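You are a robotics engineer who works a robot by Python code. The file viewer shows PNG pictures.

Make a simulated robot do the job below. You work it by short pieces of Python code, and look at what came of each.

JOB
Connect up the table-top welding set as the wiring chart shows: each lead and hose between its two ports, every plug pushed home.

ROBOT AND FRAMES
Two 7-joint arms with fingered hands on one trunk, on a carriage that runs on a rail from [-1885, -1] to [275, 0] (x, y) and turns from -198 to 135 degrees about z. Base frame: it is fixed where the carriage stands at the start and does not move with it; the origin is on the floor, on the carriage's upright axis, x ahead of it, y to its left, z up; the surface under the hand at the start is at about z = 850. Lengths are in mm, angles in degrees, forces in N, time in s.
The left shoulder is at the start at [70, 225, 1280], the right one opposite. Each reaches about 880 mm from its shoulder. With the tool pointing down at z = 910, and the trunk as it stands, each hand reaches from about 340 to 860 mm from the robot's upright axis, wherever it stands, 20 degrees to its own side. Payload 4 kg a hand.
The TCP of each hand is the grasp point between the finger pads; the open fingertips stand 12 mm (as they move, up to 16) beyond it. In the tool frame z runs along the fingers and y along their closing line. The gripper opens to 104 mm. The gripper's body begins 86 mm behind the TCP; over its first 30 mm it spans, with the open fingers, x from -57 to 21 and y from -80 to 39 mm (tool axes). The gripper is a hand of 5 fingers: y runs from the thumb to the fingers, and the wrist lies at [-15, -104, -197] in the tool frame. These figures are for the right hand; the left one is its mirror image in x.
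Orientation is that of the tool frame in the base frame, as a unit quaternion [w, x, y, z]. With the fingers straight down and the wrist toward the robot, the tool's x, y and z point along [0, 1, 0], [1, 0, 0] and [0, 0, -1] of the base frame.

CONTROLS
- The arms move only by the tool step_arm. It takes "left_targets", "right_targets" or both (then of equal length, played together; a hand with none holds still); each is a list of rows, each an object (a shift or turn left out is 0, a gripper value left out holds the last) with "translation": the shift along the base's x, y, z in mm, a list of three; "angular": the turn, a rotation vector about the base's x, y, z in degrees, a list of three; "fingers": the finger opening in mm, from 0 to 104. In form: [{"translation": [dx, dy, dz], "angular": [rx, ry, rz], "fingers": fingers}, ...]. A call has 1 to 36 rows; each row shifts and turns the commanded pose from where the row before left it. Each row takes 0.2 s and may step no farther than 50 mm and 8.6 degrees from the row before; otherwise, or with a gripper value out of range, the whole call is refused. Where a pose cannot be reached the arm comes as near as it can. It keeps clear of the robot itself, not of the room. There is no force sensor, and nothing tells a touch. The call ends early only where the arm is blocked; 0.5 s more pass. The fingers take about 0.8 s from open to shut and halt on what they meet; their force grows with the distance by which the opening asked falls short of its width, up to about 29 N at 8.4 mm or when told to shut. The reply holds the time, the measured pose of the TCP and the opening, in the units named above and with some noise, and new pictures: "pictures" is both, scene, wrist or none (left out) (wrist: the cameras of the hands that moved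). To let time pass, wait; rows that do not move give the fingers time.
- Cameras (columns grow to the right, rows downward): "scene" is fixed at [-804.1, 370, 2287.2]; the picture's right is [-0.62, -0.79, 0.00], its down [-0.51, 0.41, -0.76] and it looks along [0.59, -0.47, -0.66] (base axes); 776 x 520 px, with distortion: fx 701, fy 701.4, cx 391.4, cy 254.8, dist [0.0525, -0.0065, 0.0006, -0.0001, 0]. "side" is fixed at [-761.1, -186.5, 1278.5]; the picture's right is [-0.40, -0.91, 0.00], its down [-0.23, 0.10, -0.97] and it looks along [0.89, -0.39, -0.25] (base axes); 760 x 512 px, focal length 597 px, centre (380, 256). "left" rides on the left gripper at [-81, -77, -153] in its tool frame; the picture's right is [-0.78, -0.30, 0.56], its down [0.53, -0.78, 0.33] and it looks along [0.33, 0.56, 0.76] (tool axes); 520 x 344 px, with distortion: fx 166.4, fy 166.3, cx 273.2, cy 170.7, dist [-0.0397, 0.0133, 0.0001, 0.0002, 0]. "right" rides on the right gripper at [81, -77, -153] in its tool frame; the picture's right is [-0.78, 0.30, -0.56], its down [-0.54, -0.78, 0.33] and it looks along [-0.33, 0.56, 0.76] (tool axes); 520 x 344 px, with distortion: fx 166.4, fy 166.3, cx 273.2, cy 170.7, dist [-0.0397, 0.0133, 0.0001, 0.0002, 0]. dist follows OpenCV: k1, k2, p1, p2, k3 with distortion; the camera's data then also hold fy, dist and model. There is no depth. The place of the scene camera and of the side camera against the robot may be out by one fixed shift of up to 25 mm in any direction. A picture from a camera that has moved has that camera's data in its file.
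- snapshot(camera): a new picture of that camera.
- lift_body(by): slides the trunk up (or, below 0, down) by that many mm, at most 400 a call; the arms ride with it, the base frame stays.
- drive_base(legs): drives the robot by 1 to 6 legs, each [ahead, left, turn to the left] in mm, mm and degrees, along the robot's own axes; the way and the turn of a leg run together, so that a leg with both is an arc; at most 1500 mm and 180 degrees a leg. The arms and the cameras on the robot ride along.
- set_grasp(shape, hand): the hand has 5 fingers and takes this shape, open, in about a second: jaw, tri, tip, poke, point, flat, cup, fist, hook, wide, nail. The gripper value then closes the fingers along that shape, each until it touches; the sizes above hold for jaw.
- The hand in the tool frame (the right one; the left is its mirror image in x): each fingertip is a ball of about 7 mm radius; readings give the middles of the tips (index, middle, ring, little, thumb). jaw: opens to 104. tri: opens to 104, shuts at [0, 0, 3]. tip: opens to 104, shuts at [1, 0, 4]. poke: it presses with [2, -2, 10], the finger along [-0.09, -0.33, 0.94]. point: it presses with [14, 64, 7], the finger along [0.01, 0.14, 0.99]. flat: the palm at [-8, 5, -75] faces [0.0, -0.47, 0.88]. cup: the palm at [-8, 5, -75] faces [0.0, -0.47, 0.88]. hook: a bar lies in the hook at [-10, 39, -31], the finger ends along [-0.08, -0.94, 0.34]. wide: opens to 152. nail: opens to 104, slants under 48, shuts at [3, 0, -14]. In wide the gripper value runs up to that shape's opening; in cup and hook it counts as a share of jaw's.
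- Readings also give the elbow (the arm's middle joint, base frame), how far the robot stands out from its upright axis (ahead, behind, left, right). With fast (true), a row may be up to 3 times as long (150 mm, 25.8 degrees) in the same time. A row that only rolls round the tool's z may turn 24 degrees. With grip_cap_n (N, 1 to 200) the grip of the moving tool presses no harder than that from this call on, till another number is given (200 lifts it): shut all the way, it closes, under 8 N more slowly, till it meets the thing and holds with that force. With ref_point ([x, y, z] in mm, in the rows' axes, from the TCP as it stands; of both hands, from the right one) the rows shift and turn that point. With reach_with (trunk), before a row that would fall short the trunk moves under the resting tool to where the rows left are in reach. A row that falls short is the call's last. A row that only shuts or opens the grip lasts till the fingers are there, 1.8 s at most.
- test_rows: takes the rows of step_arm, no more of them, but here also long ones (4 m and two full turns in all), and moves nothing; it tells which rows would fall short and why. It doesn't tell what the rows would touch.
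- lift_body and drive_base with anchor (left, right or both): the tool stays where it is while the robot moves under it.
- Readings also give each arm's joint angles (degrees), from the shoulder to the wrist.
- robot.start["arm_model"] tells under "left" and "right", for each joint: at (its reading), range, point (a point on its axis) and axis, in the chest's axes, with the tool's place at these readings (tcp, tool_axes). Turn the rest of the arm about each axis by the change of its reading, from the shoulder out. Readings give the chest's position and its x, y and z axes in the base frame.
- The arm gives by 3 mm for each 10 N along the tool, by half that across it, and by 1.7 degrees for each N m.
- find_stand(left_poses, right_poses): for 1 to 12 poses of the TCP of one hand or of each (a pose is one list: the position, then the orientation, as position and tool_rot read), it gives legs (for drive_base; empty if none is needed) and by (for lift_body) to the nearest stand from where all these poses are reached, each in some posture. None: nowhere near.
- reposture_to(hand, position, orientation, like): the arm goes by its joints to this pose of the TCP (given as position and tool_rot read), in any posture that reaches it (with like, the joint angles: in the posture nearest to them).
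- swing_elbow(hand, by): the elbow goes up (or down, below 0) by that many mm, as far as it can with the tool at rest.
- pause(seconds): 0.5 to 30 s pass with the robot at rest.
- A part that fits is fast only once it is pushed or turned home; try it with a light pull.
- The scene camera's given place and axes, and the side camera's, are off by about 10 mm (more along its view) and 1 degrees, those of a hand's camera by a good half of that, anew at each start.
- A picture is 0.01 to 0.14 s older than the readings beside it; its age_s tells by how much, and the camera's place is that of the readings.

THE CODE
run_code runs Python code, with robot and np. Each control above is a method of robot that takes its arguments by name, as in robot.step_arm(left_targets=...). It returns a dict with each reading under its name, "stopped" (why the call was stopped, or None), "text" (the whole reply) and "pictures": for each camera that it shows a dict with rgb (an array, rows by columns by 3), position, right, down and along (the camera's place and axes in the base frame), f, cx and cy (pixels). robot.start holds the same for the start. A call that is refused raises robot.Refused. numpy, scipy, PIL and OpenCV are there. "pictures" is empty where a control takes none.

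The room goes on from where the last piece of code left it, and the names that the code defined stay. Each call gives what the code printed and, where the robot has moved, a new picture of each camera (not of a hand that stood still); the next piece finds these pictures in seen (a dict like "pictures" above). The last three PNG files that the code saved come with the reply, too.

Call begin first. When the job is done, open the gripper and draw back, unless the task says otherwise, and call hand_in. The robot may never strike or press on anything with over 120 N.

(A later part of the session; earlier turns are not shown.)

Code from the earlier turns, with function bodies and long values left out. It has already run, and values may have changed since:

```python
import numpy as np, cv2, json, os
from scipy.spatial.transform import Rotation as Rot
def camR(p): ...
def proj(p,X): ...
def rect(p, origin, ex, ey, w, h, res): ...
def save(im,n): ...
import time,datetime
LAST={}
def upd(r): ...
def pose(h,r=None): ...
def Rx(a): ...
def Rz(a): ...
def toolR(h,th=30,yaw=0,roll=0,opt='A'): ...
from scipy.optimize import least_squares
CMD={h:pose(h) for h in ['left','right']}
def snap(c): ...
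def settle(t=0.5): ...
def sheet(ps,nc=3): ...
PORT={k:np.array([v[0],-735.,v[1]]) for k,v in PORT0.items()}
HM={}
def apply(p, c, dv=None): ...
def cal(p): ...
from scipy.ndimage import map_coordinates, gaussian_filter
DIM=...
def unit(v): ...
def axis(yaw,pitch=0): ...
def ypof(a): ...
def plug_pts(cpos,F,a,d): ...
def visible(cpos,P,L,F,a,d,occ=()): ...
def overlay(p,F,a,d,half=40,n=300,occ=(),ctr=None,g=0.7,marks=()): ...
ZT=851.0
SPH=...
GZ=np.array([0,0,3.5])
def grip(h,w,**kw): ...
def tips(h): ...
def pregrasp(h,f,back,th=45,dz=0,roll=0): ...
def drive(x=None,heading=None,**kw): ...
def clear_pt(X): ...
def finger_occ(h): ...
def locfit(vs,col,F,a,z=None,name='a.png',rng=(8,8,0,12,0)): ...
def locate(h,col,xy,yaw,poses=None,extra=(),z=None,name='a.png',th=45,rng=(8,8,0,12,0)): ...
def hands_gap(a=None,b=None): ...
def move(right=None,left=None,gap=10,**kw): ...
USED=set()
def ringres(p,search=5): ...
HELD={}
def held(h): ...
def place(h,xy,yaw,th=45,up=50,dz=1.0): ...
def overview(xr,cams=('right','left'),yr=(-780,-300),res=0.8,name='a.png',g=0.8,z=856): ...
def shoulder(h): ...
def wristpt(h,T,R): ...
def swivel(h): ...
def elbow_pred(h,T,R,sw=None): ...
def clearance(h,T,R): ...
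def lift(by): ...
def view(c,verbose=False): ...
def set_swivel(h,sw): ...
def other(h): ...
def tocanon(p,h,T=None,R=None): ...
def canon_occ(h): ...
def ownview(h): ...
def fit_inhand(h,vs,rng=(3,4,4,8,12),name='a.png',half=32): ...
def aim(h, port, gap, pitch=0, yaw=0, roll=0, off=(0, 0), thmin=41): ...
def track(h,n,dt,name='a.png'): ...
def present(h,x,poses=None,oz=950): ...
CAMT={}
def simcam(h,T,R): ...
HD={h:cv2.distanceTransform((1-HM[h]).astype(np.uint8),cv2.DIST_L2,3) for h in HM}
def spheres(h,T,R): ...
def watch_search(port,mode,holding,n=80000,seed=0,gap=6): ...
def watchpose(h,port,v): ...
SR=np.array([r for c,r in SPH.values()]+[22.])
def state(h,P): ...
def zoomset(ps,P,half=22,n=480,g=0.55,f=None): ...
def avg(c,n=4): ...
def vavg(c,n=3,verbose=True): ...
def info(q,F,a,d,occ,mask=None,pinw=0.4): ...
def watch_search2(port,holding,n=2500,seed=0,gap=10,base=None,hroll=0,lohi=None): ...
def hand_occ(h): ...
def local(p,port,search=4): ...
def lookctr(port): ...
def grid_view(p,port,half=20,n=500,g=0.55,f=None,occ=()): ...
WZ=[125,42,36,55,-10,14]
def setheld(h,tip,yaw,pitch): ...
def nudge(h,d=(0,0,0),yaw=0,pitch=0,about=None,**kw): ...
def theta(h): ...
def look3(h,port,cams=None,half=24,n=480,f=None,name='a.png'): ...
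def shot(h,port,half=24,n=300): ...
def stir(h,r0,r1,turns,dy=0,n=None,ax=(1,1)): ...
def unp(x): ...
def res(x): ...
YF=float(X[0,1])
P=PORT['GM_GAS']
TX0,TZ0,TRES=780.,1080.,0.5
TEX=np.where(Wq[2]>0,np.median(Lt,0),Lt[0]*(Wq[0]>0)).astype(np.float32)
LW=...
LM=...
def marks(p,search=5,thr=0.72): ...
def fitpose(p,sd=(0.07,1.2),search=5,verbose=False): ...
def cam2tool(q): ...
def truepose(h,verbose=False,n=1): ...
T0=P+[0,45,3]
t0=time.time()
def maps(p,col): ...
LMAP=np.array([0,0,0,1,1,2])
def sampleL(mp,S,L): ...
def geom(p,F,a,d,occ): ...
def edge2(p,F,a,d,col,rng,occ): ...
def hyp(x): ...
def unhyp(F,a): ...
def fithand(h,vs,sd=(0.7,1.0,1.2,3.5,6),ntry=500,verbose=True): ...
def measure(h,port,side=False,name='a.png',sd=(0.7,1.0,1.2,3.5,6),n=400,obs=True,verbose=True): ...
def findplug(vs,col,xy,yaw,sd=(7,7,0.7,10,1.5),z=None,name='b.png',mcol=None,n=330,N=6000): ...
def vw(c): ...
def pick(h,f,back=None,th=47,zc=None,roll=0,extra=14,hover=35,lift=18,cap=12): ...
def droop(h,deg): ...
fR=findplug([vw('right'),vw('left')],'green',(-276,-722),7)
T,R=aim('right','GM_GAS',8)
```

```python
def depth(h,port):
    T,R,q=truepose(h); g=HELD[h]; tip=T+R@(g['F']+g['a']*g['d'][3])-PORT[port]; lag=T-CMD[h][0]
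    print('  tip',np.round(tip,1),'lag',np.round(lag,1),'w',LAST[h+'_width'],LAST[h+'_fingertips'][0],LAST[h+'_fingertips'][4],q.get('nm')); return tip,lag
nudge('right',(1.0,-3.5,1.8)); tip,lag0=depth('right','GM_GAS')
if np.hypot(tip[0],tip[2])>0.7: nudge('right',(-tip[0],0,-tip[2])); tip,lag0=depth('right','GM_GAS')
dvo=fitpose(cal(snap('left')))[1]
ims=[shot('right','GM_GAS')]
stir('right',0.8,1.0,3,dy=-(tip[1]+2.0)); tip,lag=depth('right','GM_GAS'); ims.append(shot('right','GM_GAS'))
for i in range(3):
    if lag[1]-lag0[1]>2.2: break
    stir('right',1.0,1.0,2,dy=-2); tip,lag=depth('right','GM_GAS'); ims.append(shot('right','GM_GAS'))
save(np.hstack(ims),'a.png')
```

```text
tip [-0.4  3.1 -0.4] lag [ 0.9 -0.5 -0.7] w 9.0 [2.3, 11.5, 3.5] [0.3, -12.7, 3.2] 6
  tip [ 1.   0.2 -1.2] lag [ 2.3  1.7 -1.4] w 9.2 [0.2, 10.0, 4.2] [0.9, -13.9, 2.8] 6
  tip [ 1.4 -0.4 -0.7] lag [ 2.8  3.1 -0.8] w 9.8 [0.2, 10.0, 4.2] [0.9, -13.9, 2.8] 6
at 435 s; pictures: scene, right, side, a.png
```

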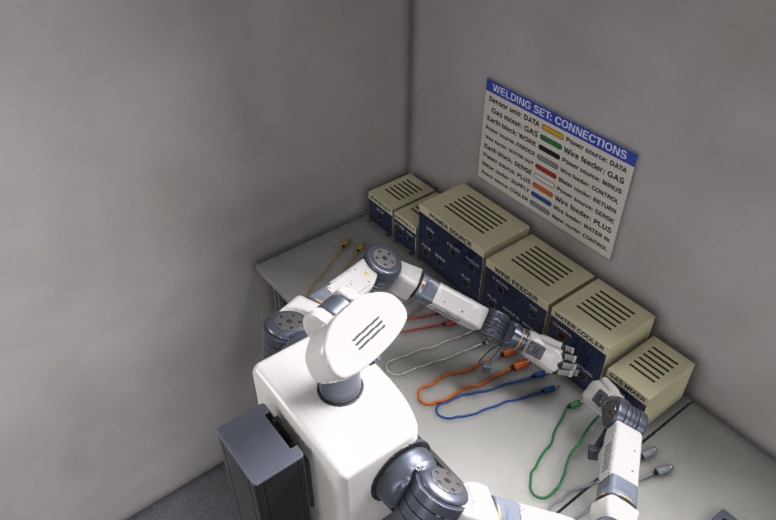

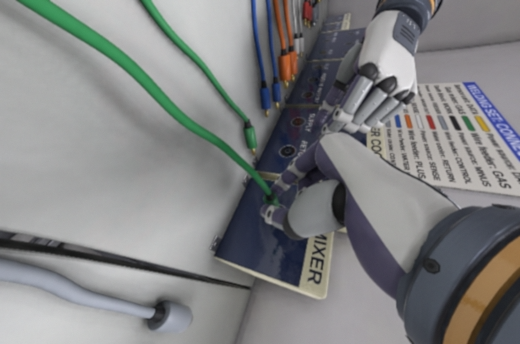

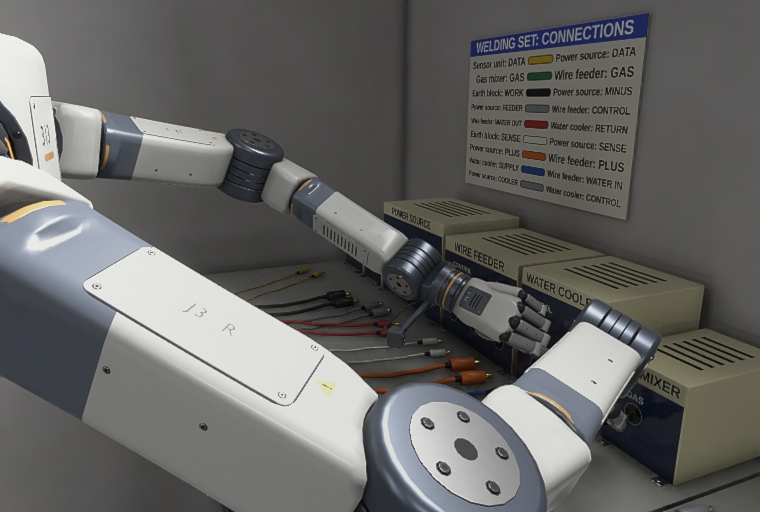

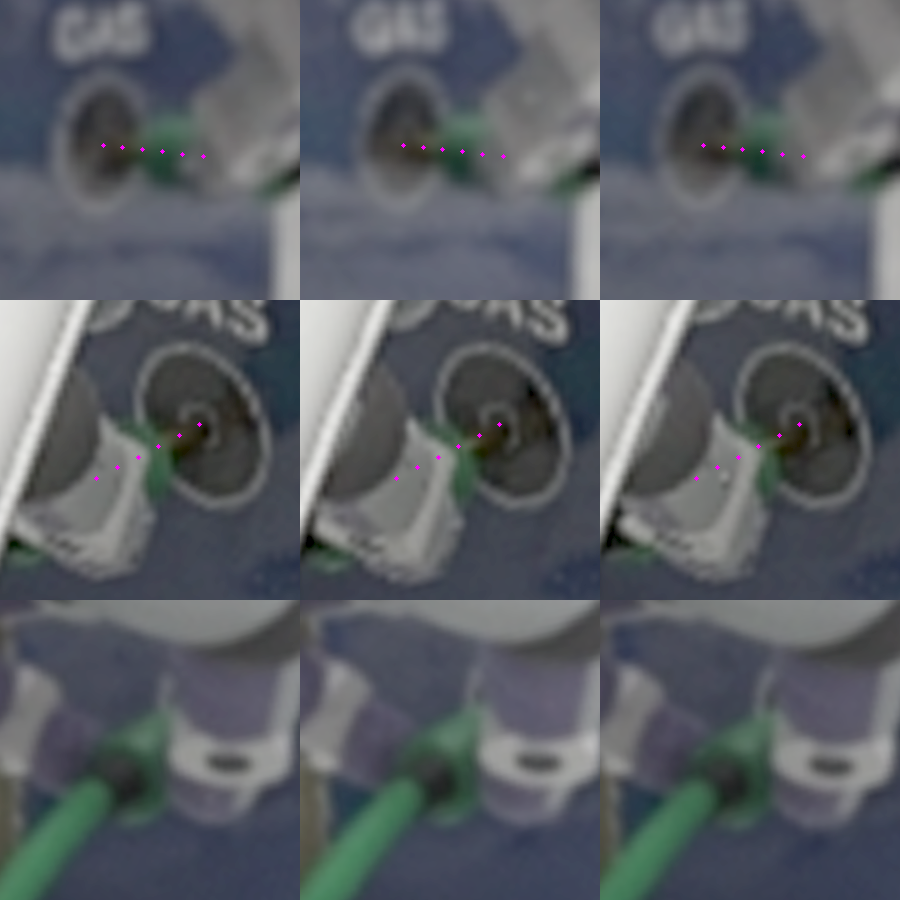

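```python
nudge('right',(0,7,0)); m=measure('right','GM_GAS',side=True,name='b.png',sd=(0.7,0.8,1,3,4))
base=CMD['right'][0]-m['tip']; Rb=CMD['right'][1]; print('lag',m['T']-CMD['right'][0])
def tap(h,port,off,dy=-2.5):
    move(**{h:[(base+[off[0],2.5,off[1]],Rb),(base+[off[0],2.5,off[1]],Rb),(base+[off[0],0,off[1]],Rb),(base+[off[0],dy,off[1]],Rb)]},quiet=True,test=False); settle()
    print(off,end=''); tip,lag=depth(h,port); im=grid_view(cal(snap('side')),port,15,200)[0]
    move(**{h:(base+[off[0],2.5,off[1]],Rb)},quiet=True,test=False); return tip,im
ims=[]
for off in [(-6,0),(-3,0),(-1.5,0),(0,0),(1.5,0),(3,0),(6,0),(0,6),(0,3),(0,1.5),(0,-1.5),(0,-3)]:
    tip,im=tap('right','GM_GAS',off); ims.append(im)
    if LAST['right_width']<5: break
save(sheet(ims,6),'a.png')
```

```text
right prior [-1.8 -2.8 18.8 -2.1  1.7] fit [-2.1 -2.8 18.6 -0.4  2.1] n [25, 9, 18]
tip-port [ 2.   3.5 -0.1] yaw,pitch [-0.1  0. ] theta 43.2 marks [5, 17, 6] w 9.1
lag [ 2.5 -0.3 -0.5]
(-6, 0)  tip [-5.9  0.  -0.5] lag [ 2.6  2.2 -1. ] w 10.8 [1.3, 10.8, 4.2] [2.5, -13.6, 3.6] 5
(-3, 0)  tip [-2.7 -0.2 -0.8] lag [ 2.7  2.  -1.2] w 10.9 [1.3, 10.8, 4.2] [0.7, -12.9, 2.8] 5
(-1.5, 0)  tip [-2.6 -1.6 -0.8] lag [ 1.4  0.6 -1.3] w 10.6 [1.6, 10.9, 4.1] [0.2, -14.0, 2.7] 5
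(0, 0)  tip [-0.4  0.2 -1.2] lag [ 2.1  2.5 -1.6] w 9.9 [0.8, 11.3, 3.8] [2.0, -12.7, 3.4] 6
(1.5, 0)  tip [ 1.3 -2.  -0.4] lag [ 2.3  0.2 -1. ] w 8.8 [0.8, 11.3, 3.8] [0.8, -13.8, 2.6] 6
(3, 0)  tip [ 1.1 -1.2 -0.2] lag [ 0.7  1.1 -0.7] w 8.8 [0.8, 11.3, 3.8] [0.7, -12.8, 3.2] 6
(6, 0)  tip [ 6.7 -0.1 -0.7] lag [ 3.2  2.1 -1. ] w 8.8 [0.8, 11.3, 3.8] [1.1, -12.5, 3.6] 6
(0, 6)  tip [-0.  -0.   5.4] lag [ 2.5  2.2 -1.1] w 8.7 [0.8, 11.3, 3.8] [-0.1, -13.0, 2.8] 5
(0, 3)  tip [-0.2  0.9  2.4] lag [ 2.3  3.1 -1. ] w 8.7 [0.8, 11.3, 3.8] [-0.3, -13.2, 2.8] 6
(0, 1.5)  tip [ 0.8 -0.5 -0.2] lag [ 3.2  1.8 -2.1] w 9.4 [0.8, 11.3, 3.8] [1.0, -13.4, 2.6] 4
(0, -1.5)  tip [-0.4 -0.3 -2.6] lag [ 2.1  1.9 -1.6] w 10.3 [1.2, 11.4, 4.1] [1.0, -13.4, 2.6] 6
(0, -3)  tip [-0.6  0.3 -4.3] lag [ 2.   2.5 -1.7] w 10.7 [2.0, 9.7, 3.0] [2.4, -13.8, 3.0] 5
at 464 s; pictures: scene, right, side, b.png, a.png
```

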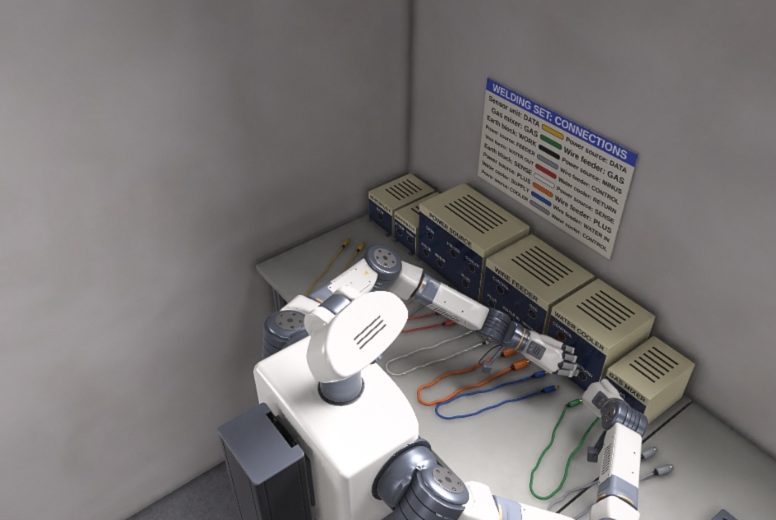

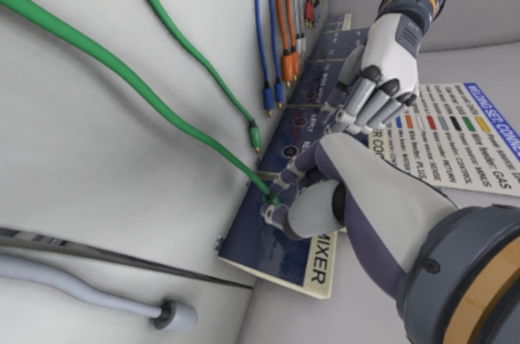

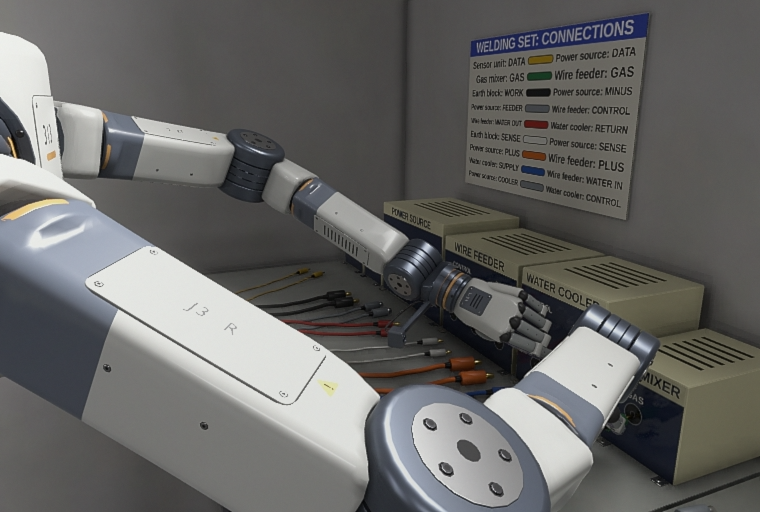

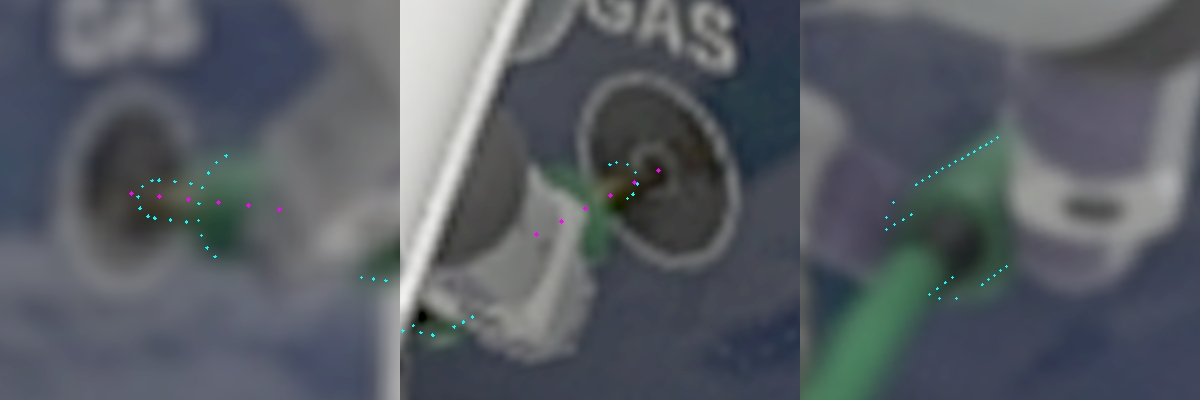

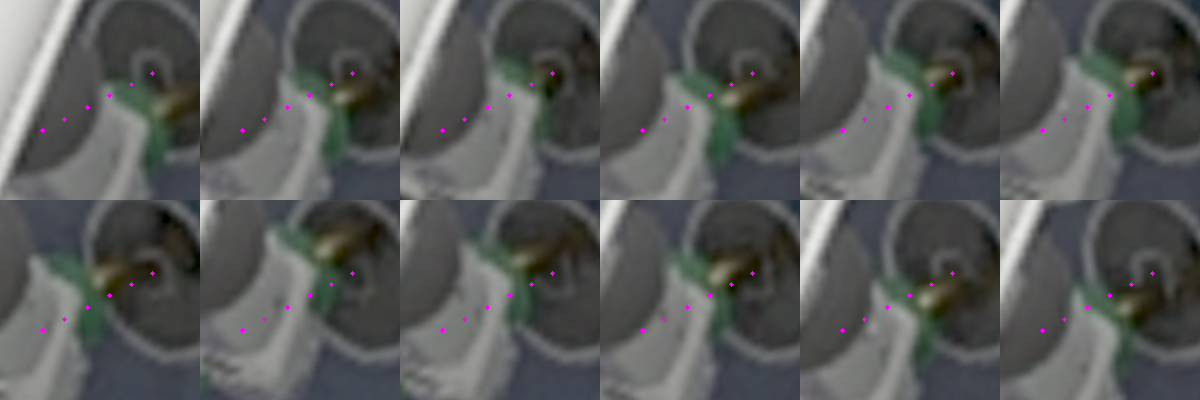

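```python
ims=[]
for off in [(2,0),(1.5,0.7),(2.5,0.5),(1,0),(2,-0.7)]:
    move(right=(base+[off[0],3.5,off[1]],Rb),quiet=True,test=False); settle()
    move(right=[(base+[off[0],0,off[1]],Rb),(base+[off[0],-3.5,off[1]],Rb)],quiet=True,test=False); settle()
    print(off,end=''); tip,lag=depth('right','GM_GAS'); ims.append(shot('right','GM_GAS',n=250))
    if tip[1]<-1.8: break
    nudge('right',(0,7,0))
if tip[1]<-1.8:
    for i in range(5):
        nudge('right',(0,-3,0)); tip,lag=depth('right','GM_GAS'); ims.append(shot('right','GM_GAS',n=250))
        if lag[1]>3.2: break
save(np.hstack(ims[-6:]),'a.png')
```

```text
(2, 0)  tip [ 1.  -3.3 -0.9] lag [ 1.6 -0.1 -1.5] w 10.7 [3.0, 11.1, 4.2] [1.9, -13.2, 2.3] 6
  tip [ 1.4 -4.3 -1. ] lag [ 1.9  2.  -1.5] w 9.9 [0.5, 11.1, 4.4] [1.7, -12.9, 3.1] 6
  tip [ 1.4 -7.2 -0.4] lag [ 1.8  2.  -0.8] w 9.9 [0.5, 11.1, 4.4] [1.7, -12.9, 3.1] 4
  tip [ 0.7 -7.7  0.1] lag [ 1.3  4.6 -0.3] w 9.6 [2.8, 10.4, 4.2] [1.9, -13.0, 2.5] 5
at 469 s; pictures: scene, right, side, a.png
```

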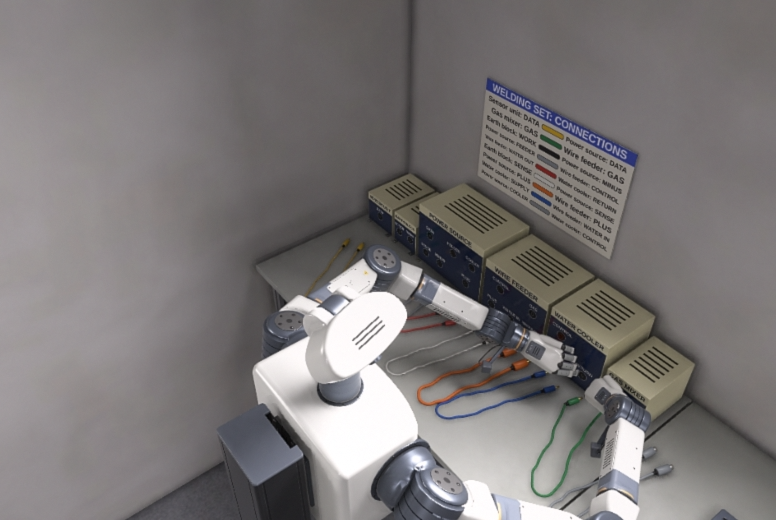

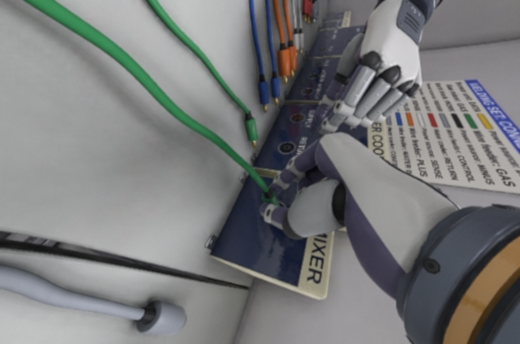

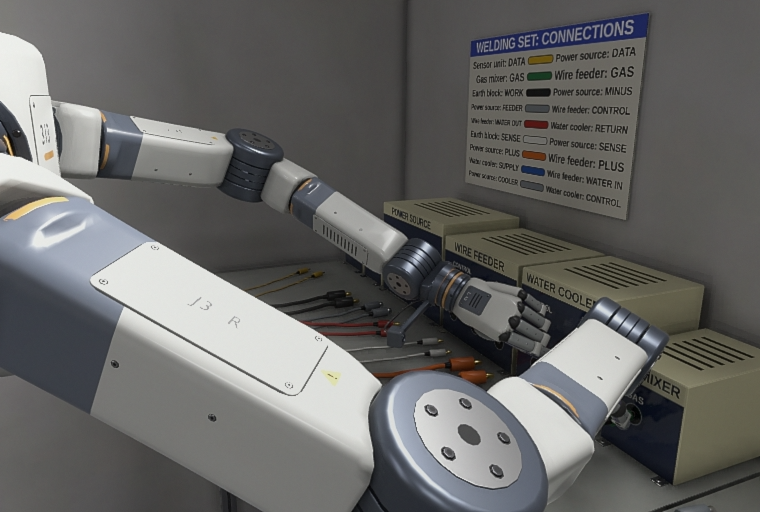

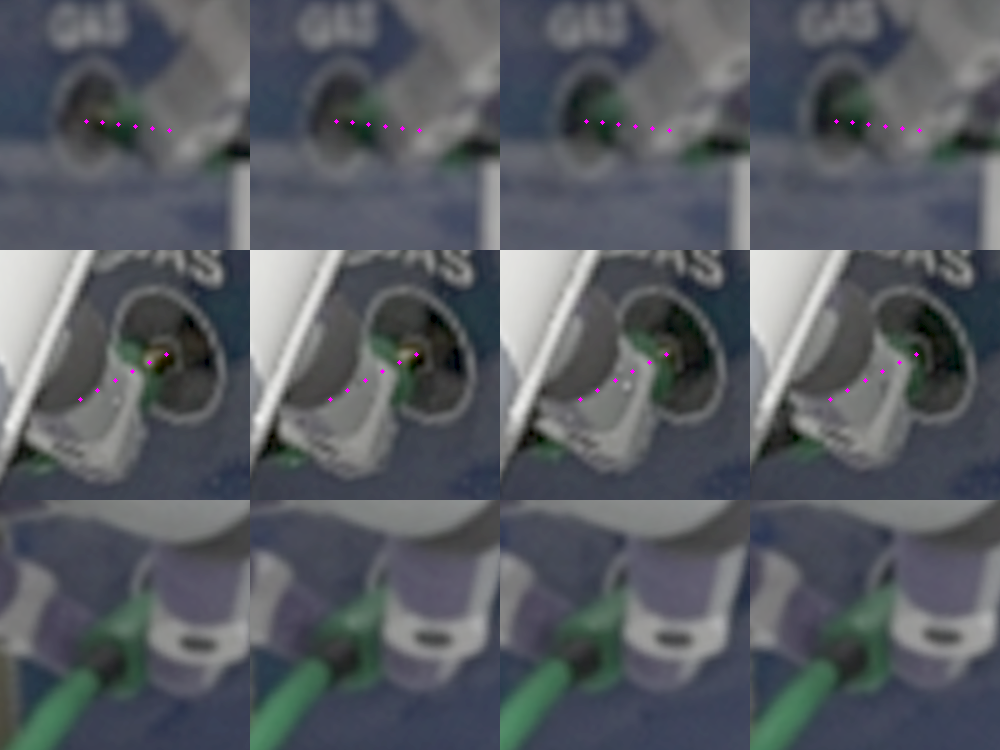

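```python
grip('right',0,grip_cap_n=20); settle(); ims=[]
for i in range(5):
    nudge('right',(0,-2.5,0)); tip,lag=depth('right','GM_GAS'); ims.append(shot('right','GM_GAS',n=250))
    if lag[1]>7.5 or LAST['right_width']<5: break
save(np.hstack(ims[-6:]),'a.png')
```

```text
tip [ 2.3 -9.9 -0.1] lag [ 2.8  4.8 -0.4] w 8.9 [0.8, 10.3, 3.7] [2.0, -13.0, 2.2] 5
  tip [  2.  -10.7  -0.2] lag [ 2.4  6.5 -0.4] w 9.0 [0.8, 10.3, 3.7] [2.0, -13.0, 2.2] 5
  tip [  1.7 -15.   -0.1] lag [ 2.2  4.7 -0.4] w 8.6 [2.7, 9.8, 4.5] [0.6, -12.8, 3.0] 6
Traceback (most recent call last):
  File "code75", line 4, in <module>
    nudge('right',(0,-2.5,0)); tip,lag=depth('right','GM_GAS'); ims.append(shot('right','GM_GAS',n=250))
    ~~~~~^^^^^^^^^^^^^^^^^^^^
  File "code62", line 7, in nudge
    move(**{h:(c+M@(T-c)+d,M@R)},quiet=True,test=False,**kw); settle()
    ~~~~^^^^^^^^^^^^^^^^^^^^^^^^^^^^^^^^^^^^^^^^^^^^^^^^^^^^
  File "code31", line 52, in move
    return _move2(right=right,left=left,**kw)
  File "code24", line 32, in move
    if c[0]<min(margin,c0-0.01): raise RuntimeError(f'clearance {h} {c} at {T0+(T-T0)*a}')
                                 ^^^^^^^^^^^^^^^^^^^^^^^^^^^^^^^^^^^^^^^^^^^^^^^^^^^^^^^^^
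RuntimeError: clearance right (np.float64(2.8), 'lilk', 'box') at [-268.6 -735.7  914.2]
at 474 s; pictures: scene, right, side
```

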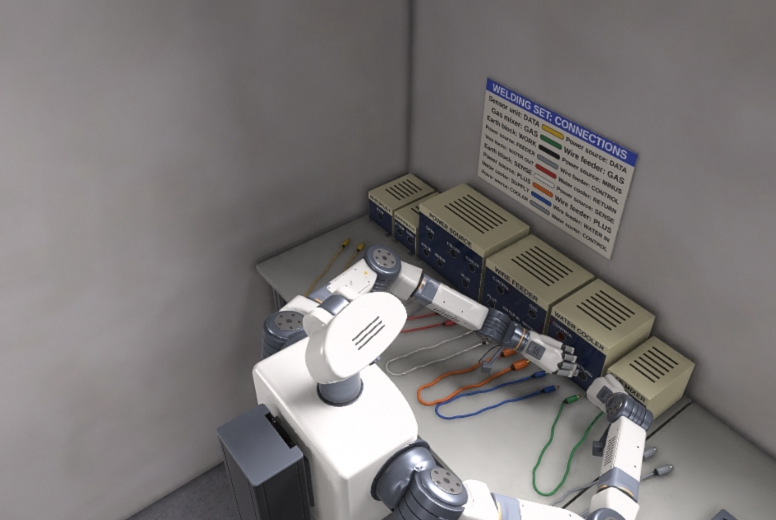

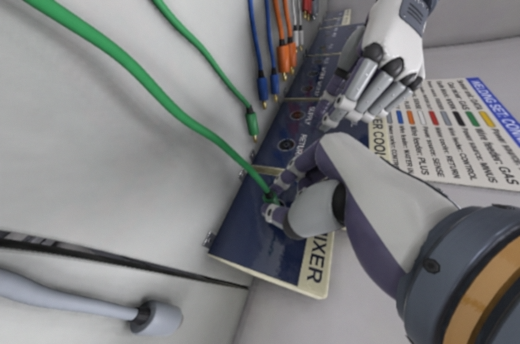

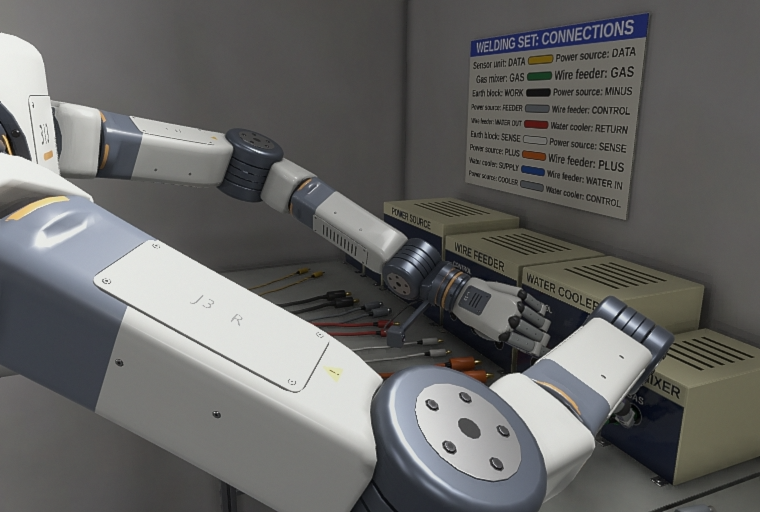

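```python
nudge('right',(0,-2,0),margin=-8); depth('right','GM_GAS')
nudge('right',(0,6.5,0),margin=-8); depth('right','GM_GAS')
nudge('right',(0,2.5,0),margin=-8); depth('right','GM_GAS')
nudge('right',(0,-2.5,0),margin=-8)
grip('right',30); settle(); HELD.pop('right'); USED.add('GM_GAS')
move(right=[(CMD['right'][0]+[0,12,35],None),(CMD['right'][0]+[-80,40,70],toolR('right',35,-20))],step=15,quiet=True); settle()
def seated(port,col,ps,name='a.png',n=400):
    d=DIM[col]; P=PORT[port]; x0=np.array([0,0,0.]); 
    def H(x): a=axis(x[1],x[2]); return P-a*x[0],a
    ss=np.arange(-2,14,0.5); S=[]
    for s_ in ss:
        F,a=H([s_,0,0]); t=0
        for p in ps:
            P_,L,uv,nrm,ok=geom(p,F,a,d,()); ok&=(L==0)|(L==2)|(L==5); mp=maps(p,col)
            t+=np.clip(sampleL(mp,(uv-nrm*.8)[:,None],L)-sampleL(mp,(uv+nrm*.8)[:,None],L),-.5,.8)[ok,0].sum()
        S.append(t)
    x=np.array([ss[np.argmax(S)],0,0.])
    for rng in(1.5,1.2):
        F,a=H(x); E=[edge2(p,F,a,d,col,rng,()) for p in ps]; L=plug_pts(ps[0]['position'],F,a,d)[2]; m=(L==0)|(L==2)
        x=least_squares(lambda z:np.concatenate([((proj(p,plug_pts(p['position'],*H(z),d)[0])-t)*n_).sum(1)*w*m/0.6 for p,(t,n_,w) in zip(ps,E)]+[z/[5,2,2]]),x,loss='soft_l1').x
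    print(port,col,'gap',round(x[0],1),'yaw,pitch',x[1:])
    F,a=H([0,0,0])
    if name: save(np.hstack([overlay(p,F,a,d,32,n,ctr=P+[0,16,0],g=0.6) for p in ps]),name)
    return x[0]
ps=[vw('left'),vw('right'),vw('side')]; seated('GM_GAS','green',ps)
```

```text
tip [  1.8 -15.4  -0.2] lag [ 2.2  6.3 -0.5] w 8.7 [2.7, 9.8, 4.5] [0.6, -12.8, 3.0] 6
  tip [  0.7 -13.7   0.1] lag [ 1.3  1.5 -0.4] w 8.3 [2.7, 9.8, 4.5] [0.6, -13.2, 3.0] 6
  tip [  0.1 -12.6   0.2] lag [ 0.7  0.2 -0.3] w 8.3 [2.7, 9.8, 4.5] [-0.8, -13.1, 2.1] 7
GM_GAS green gap 2.4 yaw,pitch [ 0.2 -4.1]
at 483 s; pictures: scene, right, side, a.png
```

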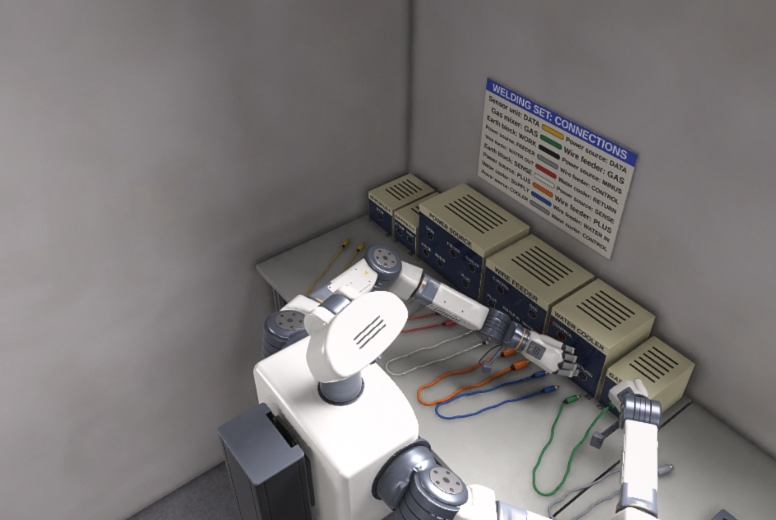

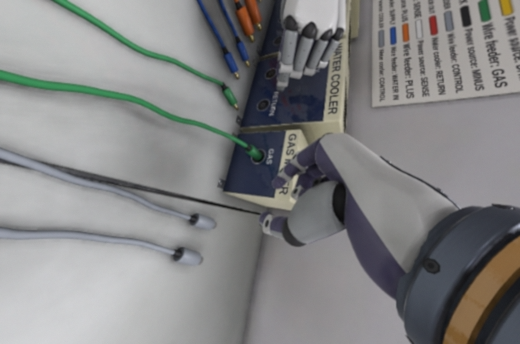

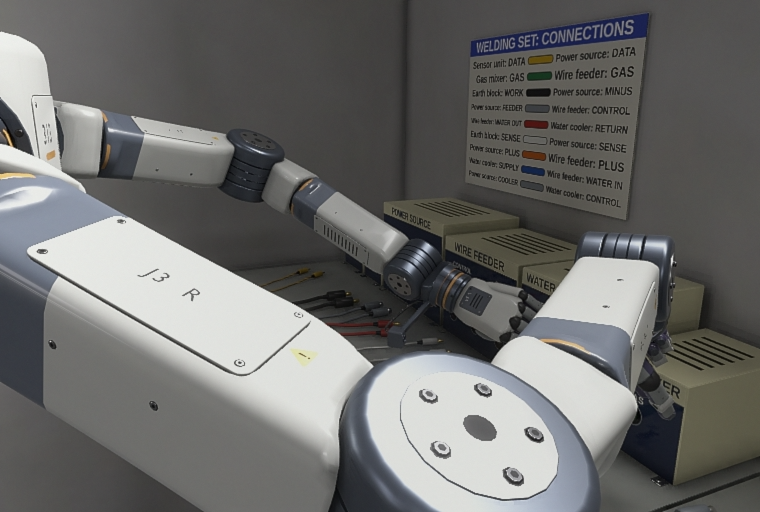

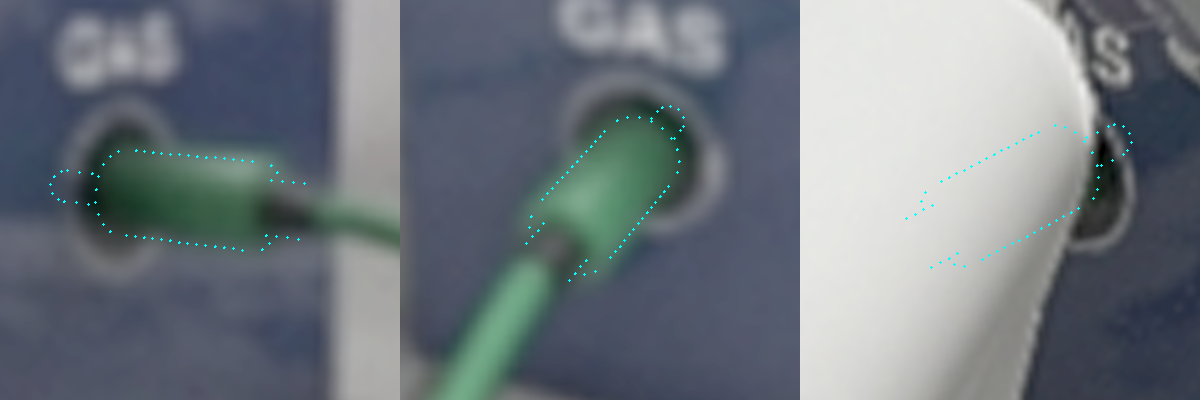

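```python
def rel(h,lat,fwd,z,th=40,yaw=0):
    x0,y0,h0=LAST['robot x, y, heading']; M=Rz(h0+90); sg=1 if h=='left' else -1
    return np.array([x0,0,0])+M@np.array([sg*lat,-fwd,z]),M@toolR(h,th,sg*yaw)
def stow(z=1100):
    up={h:(np.array([CMD[h][0][0],max(CMD[h][0][1],-680),max(CMD[h][0][2],min(z,1030))]),None) for h in CMD}
    move(**{h:[up[h],rel(h,140 if h=='right' else 170,620,z,40,-10 if h=='left' else 0)] for h in CMD},quiet=True); settle()
    for h,sw in(('left',33),('right',50)):
        if abs(swivel(h)[0]-sw)>10: set_swivel(h,sw)
stow(); drive(235,-82); print(LAST['chest position'],swivel('left'),swivel('right'),LAST['left_elbow'])
p=fitpose(avg('side',3),sd=(0.15,3),verbose=True)[0]; seated('GM_GAS','green',[p],n=600)
```

```text
left swivel (62, 239, 459) None [342.9, -287.5, 1144.8]
right swivel (51, 250, 434) None [-554.0, -297.5, 1097.7]
drive stopped in leg 2: the robot was blocked (the scanner: something stands in an arm's way); the commanded pose is now the measured one [236.7, -1.0, -85.4] [ 150.3 -627.3 1100.7] [ 456.5 -603.6 1103. ]
[238.4, -1.2, 1248.5] (61, 238, 457) (50, 248, 433) [725.8, -243.7, 1142.1]
side 42 dpos [0.19, -0.09, -1.92] drot [-0.15, -0.03, 0.06] rms 0.75 sd [0.31, 1.12, 1.03]
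GM_GAS green gap 3.2 yaw,pitch [-0.6 -1. ]
at 497 s; pictures: scene, right, left, side, a.png
```

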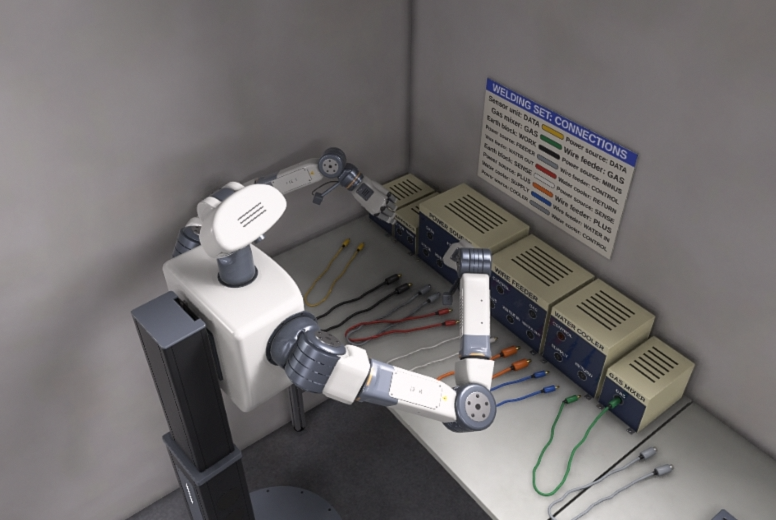

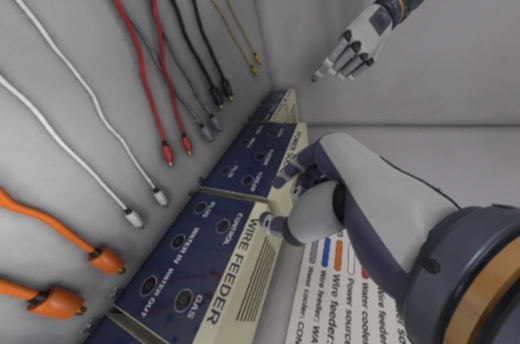

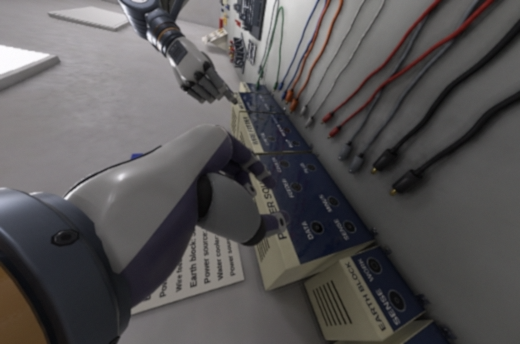

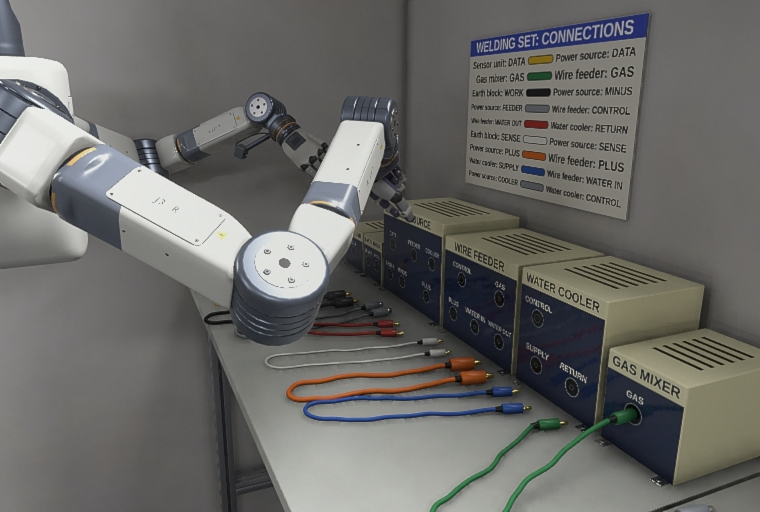

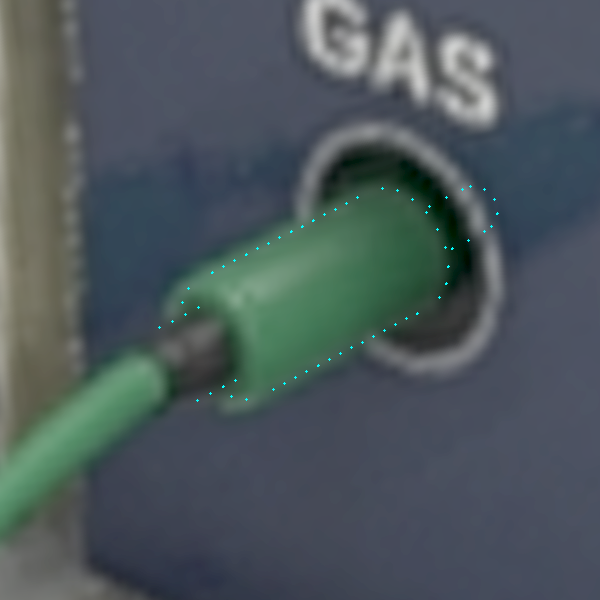

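```python
save(cv2.resize(np.hstack(ims),None,fx=1.5,fy=1.5,interpolation=cv2.INTER_CUBIC),'a.png')
def set_swivel(h,sw):
    for i in range(4):
        if abs(swivel(h)[0]-sw)<6: break
        E,_=elbow_pred(h,*pose(h),sw=sw); r=upd(robot.swing_elbow(hand=h,by=float(E[2]-LAST[h+'_elbow'][2]))); settle()
    print(h,'swivel',swivel(h),LAST[h+'_elbow'])
_drive=drive
def drive(x=None,heading=None,**kw):
    x0,_,h0=LAST['robot x, y, heading']; x1=x0 if x is None else x; h1=h0 if heading is None else heading
    for hh in(h0,h1):
        for h in('left','right'):
            for X,r in[(np.array(LAST[h+'_elbow']),85)]+list(zip(spheres(h,*pose(h)),SR+10)):
                Y=np.array([x1,0,0])+Rz(hh-h0)@(X-[x0,0,0]); c=min(clear_pt(Y).values())-r
                if c<0: raise RuntimeError(f'drive clearance {h} {Y} {c}')
    return _drive(x,heading,**kw)
set_swivel('left',33); print(LAST['left_joint angles'])
```

```text
left swivel (33, 237, 459) [649.4, -264.2, 1058.9]
[46.4, 30.6, -17.7, 99.0, -106.7, 85.4, 102.3]
at 499 s; pictures: scene, side, a.png
```

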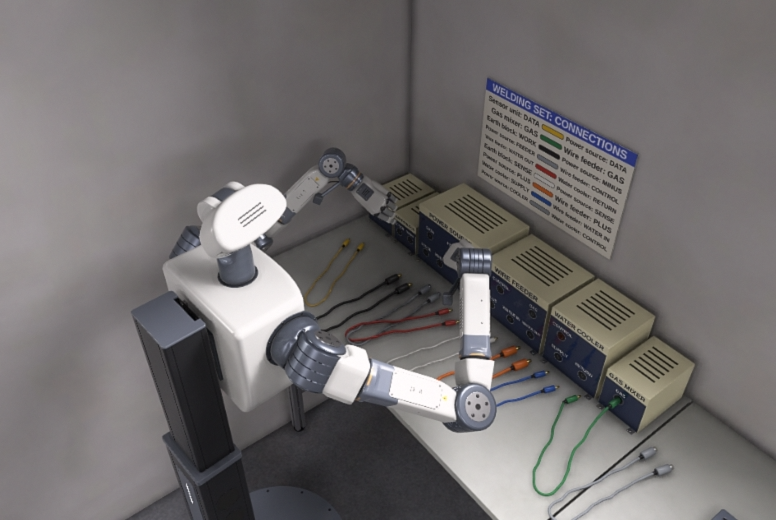

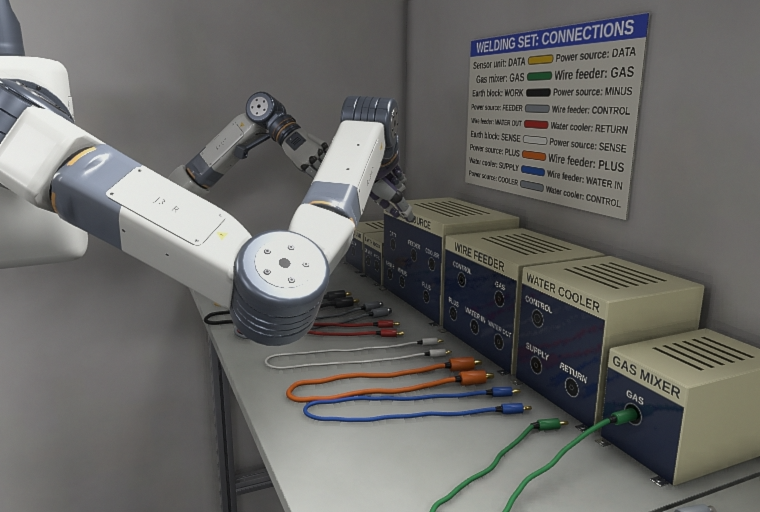

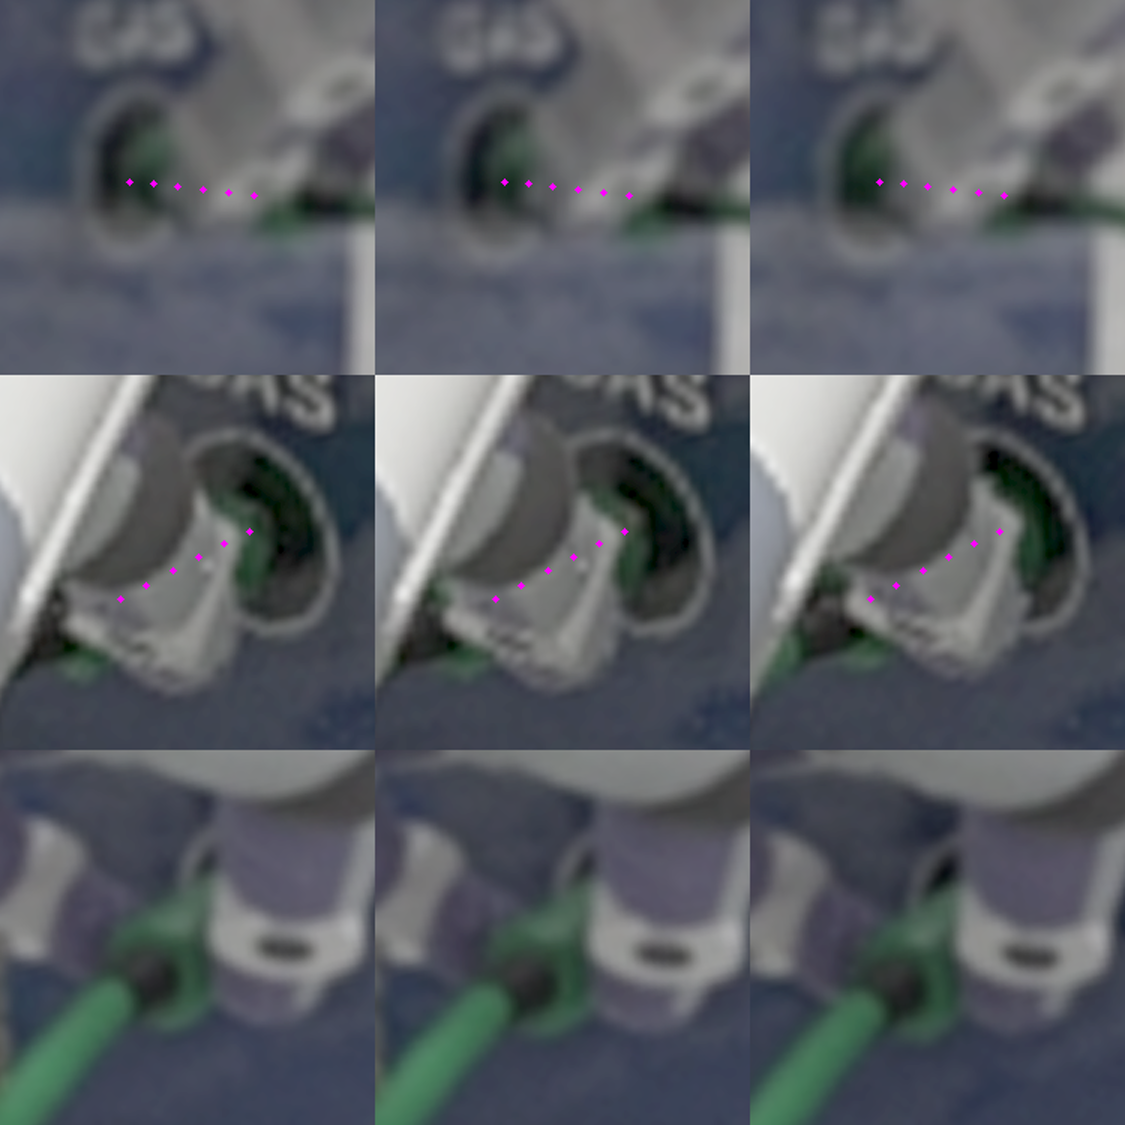

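```python
def survey(h,col,xy,yaw,sd=(4,5,0.7,6,1.5),mcol=None,extra=(),name='b.png',z=None,poses=None):
    sg=1 if h=='right' else -1; d=DIM[col]; G=np.array([*xy,ZT+d[0]])-axis(yaw)*d[1]/2; G[1]=max(G[1],-700); vs=[]
    for off,t,yw in poses or [((sg*25,0,80),28,yaw-sg*12),((0,0,45),45,yaw)]:
        move(**{h:(G+off,toolR(h,t,yw))},quiet=True); settle(); vs.append(vw(h))
    vs+=[vw(c) for c in extra]; LAST['vs']=vs
    return findplug(vs,col,xy,yaw,sd,z=z,mcol=mcol,name=name)
move(left=((580,-640,1000),toolR('left',40,0)),quiet=True)
fR=survey('right','black',(404,-633),-1)
pick('right',fR,back=23,cap=14)
move(right=[((395,-615,905),None),((325,-630,905),toolR('right',47,0))],step=20,quiet=True); settle()
fL=survey('left','black',(455,-636),-2,sd=(10,10,0.7,10,1.5),extra=['right'],name='a.png',poses=[((15,0,80),28,12),((0,0,45),45,0)])
```

```text
black F [ 404.1 -632.9  861.7] yp [-1.1 -0.7] n [49, 40] score 59
right pick err [-0.1 -0.6  0.1] w 17.4 [1.3, 13.2, 4.5] [-0.1, -17.3, 2.9]
black F [ 465.6 -653.3  862.6] yp [ 6.6 -0.1] n [51, 39, 50] score 82
at 518 s; pictures: scene, right, left, side, b.png, a.png
```

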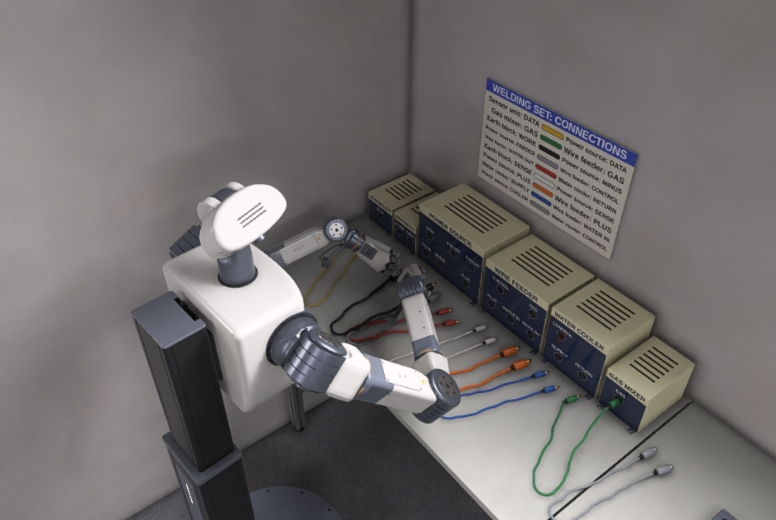

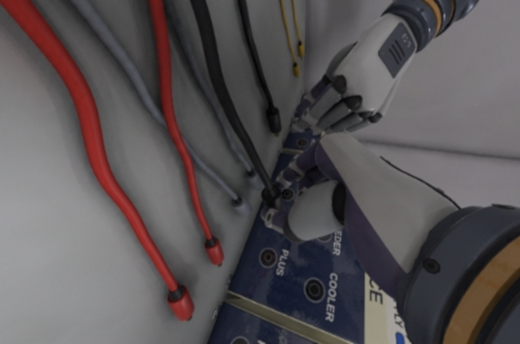

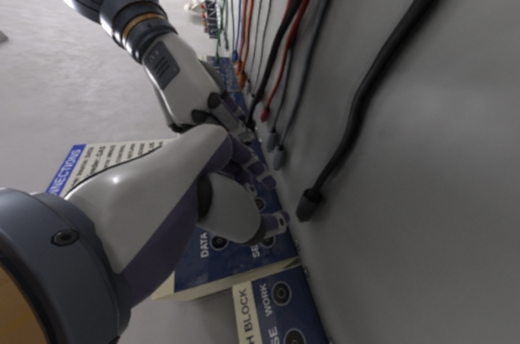

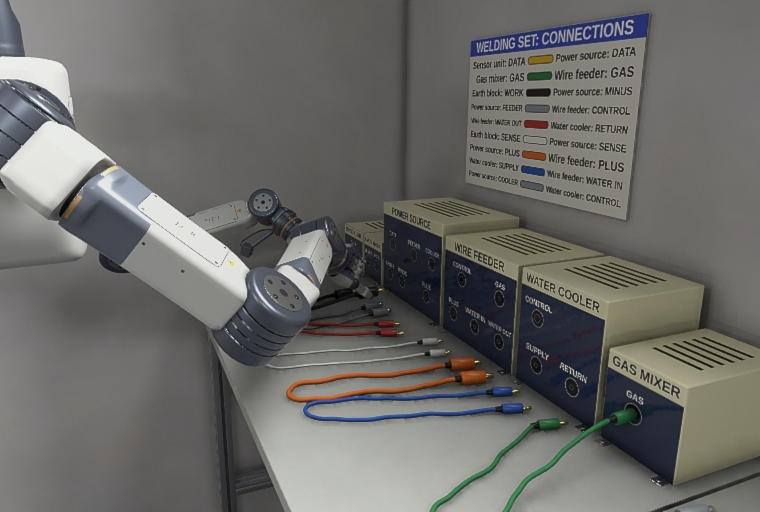

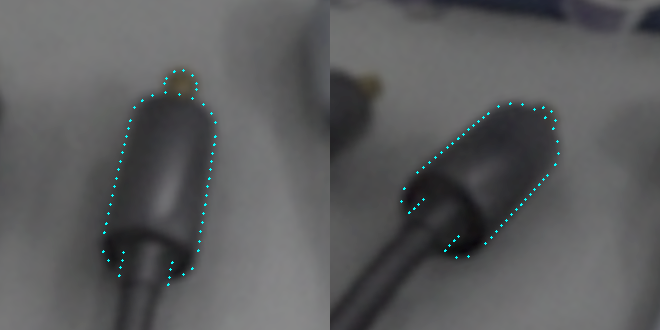

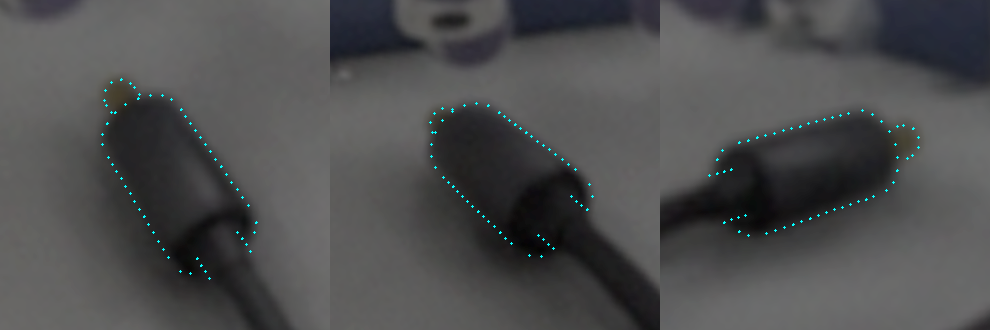

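```python
pick('left',fL,back=23,cap=14)
droop('right',3); droop('left',3)
WH=[138,60,14,48,-12,4]
T,R=aim('right','PS_MINUS',9)
move(left=[((480,-640,905),None),watchpose('right','PS_MINUS',WH)],right=[((335,-640,905),None),(T+[0,12,2],R),(T,R)],quiet=True,step=20); settle()
m=measure('right','PS_MINUS',n=500)
```

```text
left pick err [ 0.2  1.2 -0.9] w 14.5 [-1.9, 13.7, 4.3] [-1.6, -16.0, 2.7]
right prior [-2.2 -1.8 22.4  0.   0.6] fit [-3.1 -1.3 22.6 -4.4 -1.7] n [16, 24]
tip-port [-4.1  7.7  0.3] yaw,pitch [-4.2 -2.3] theta 44.4 marks [3, 2] w 17.0
at 526 s; pictures: scene, right, left, side, a.png
```

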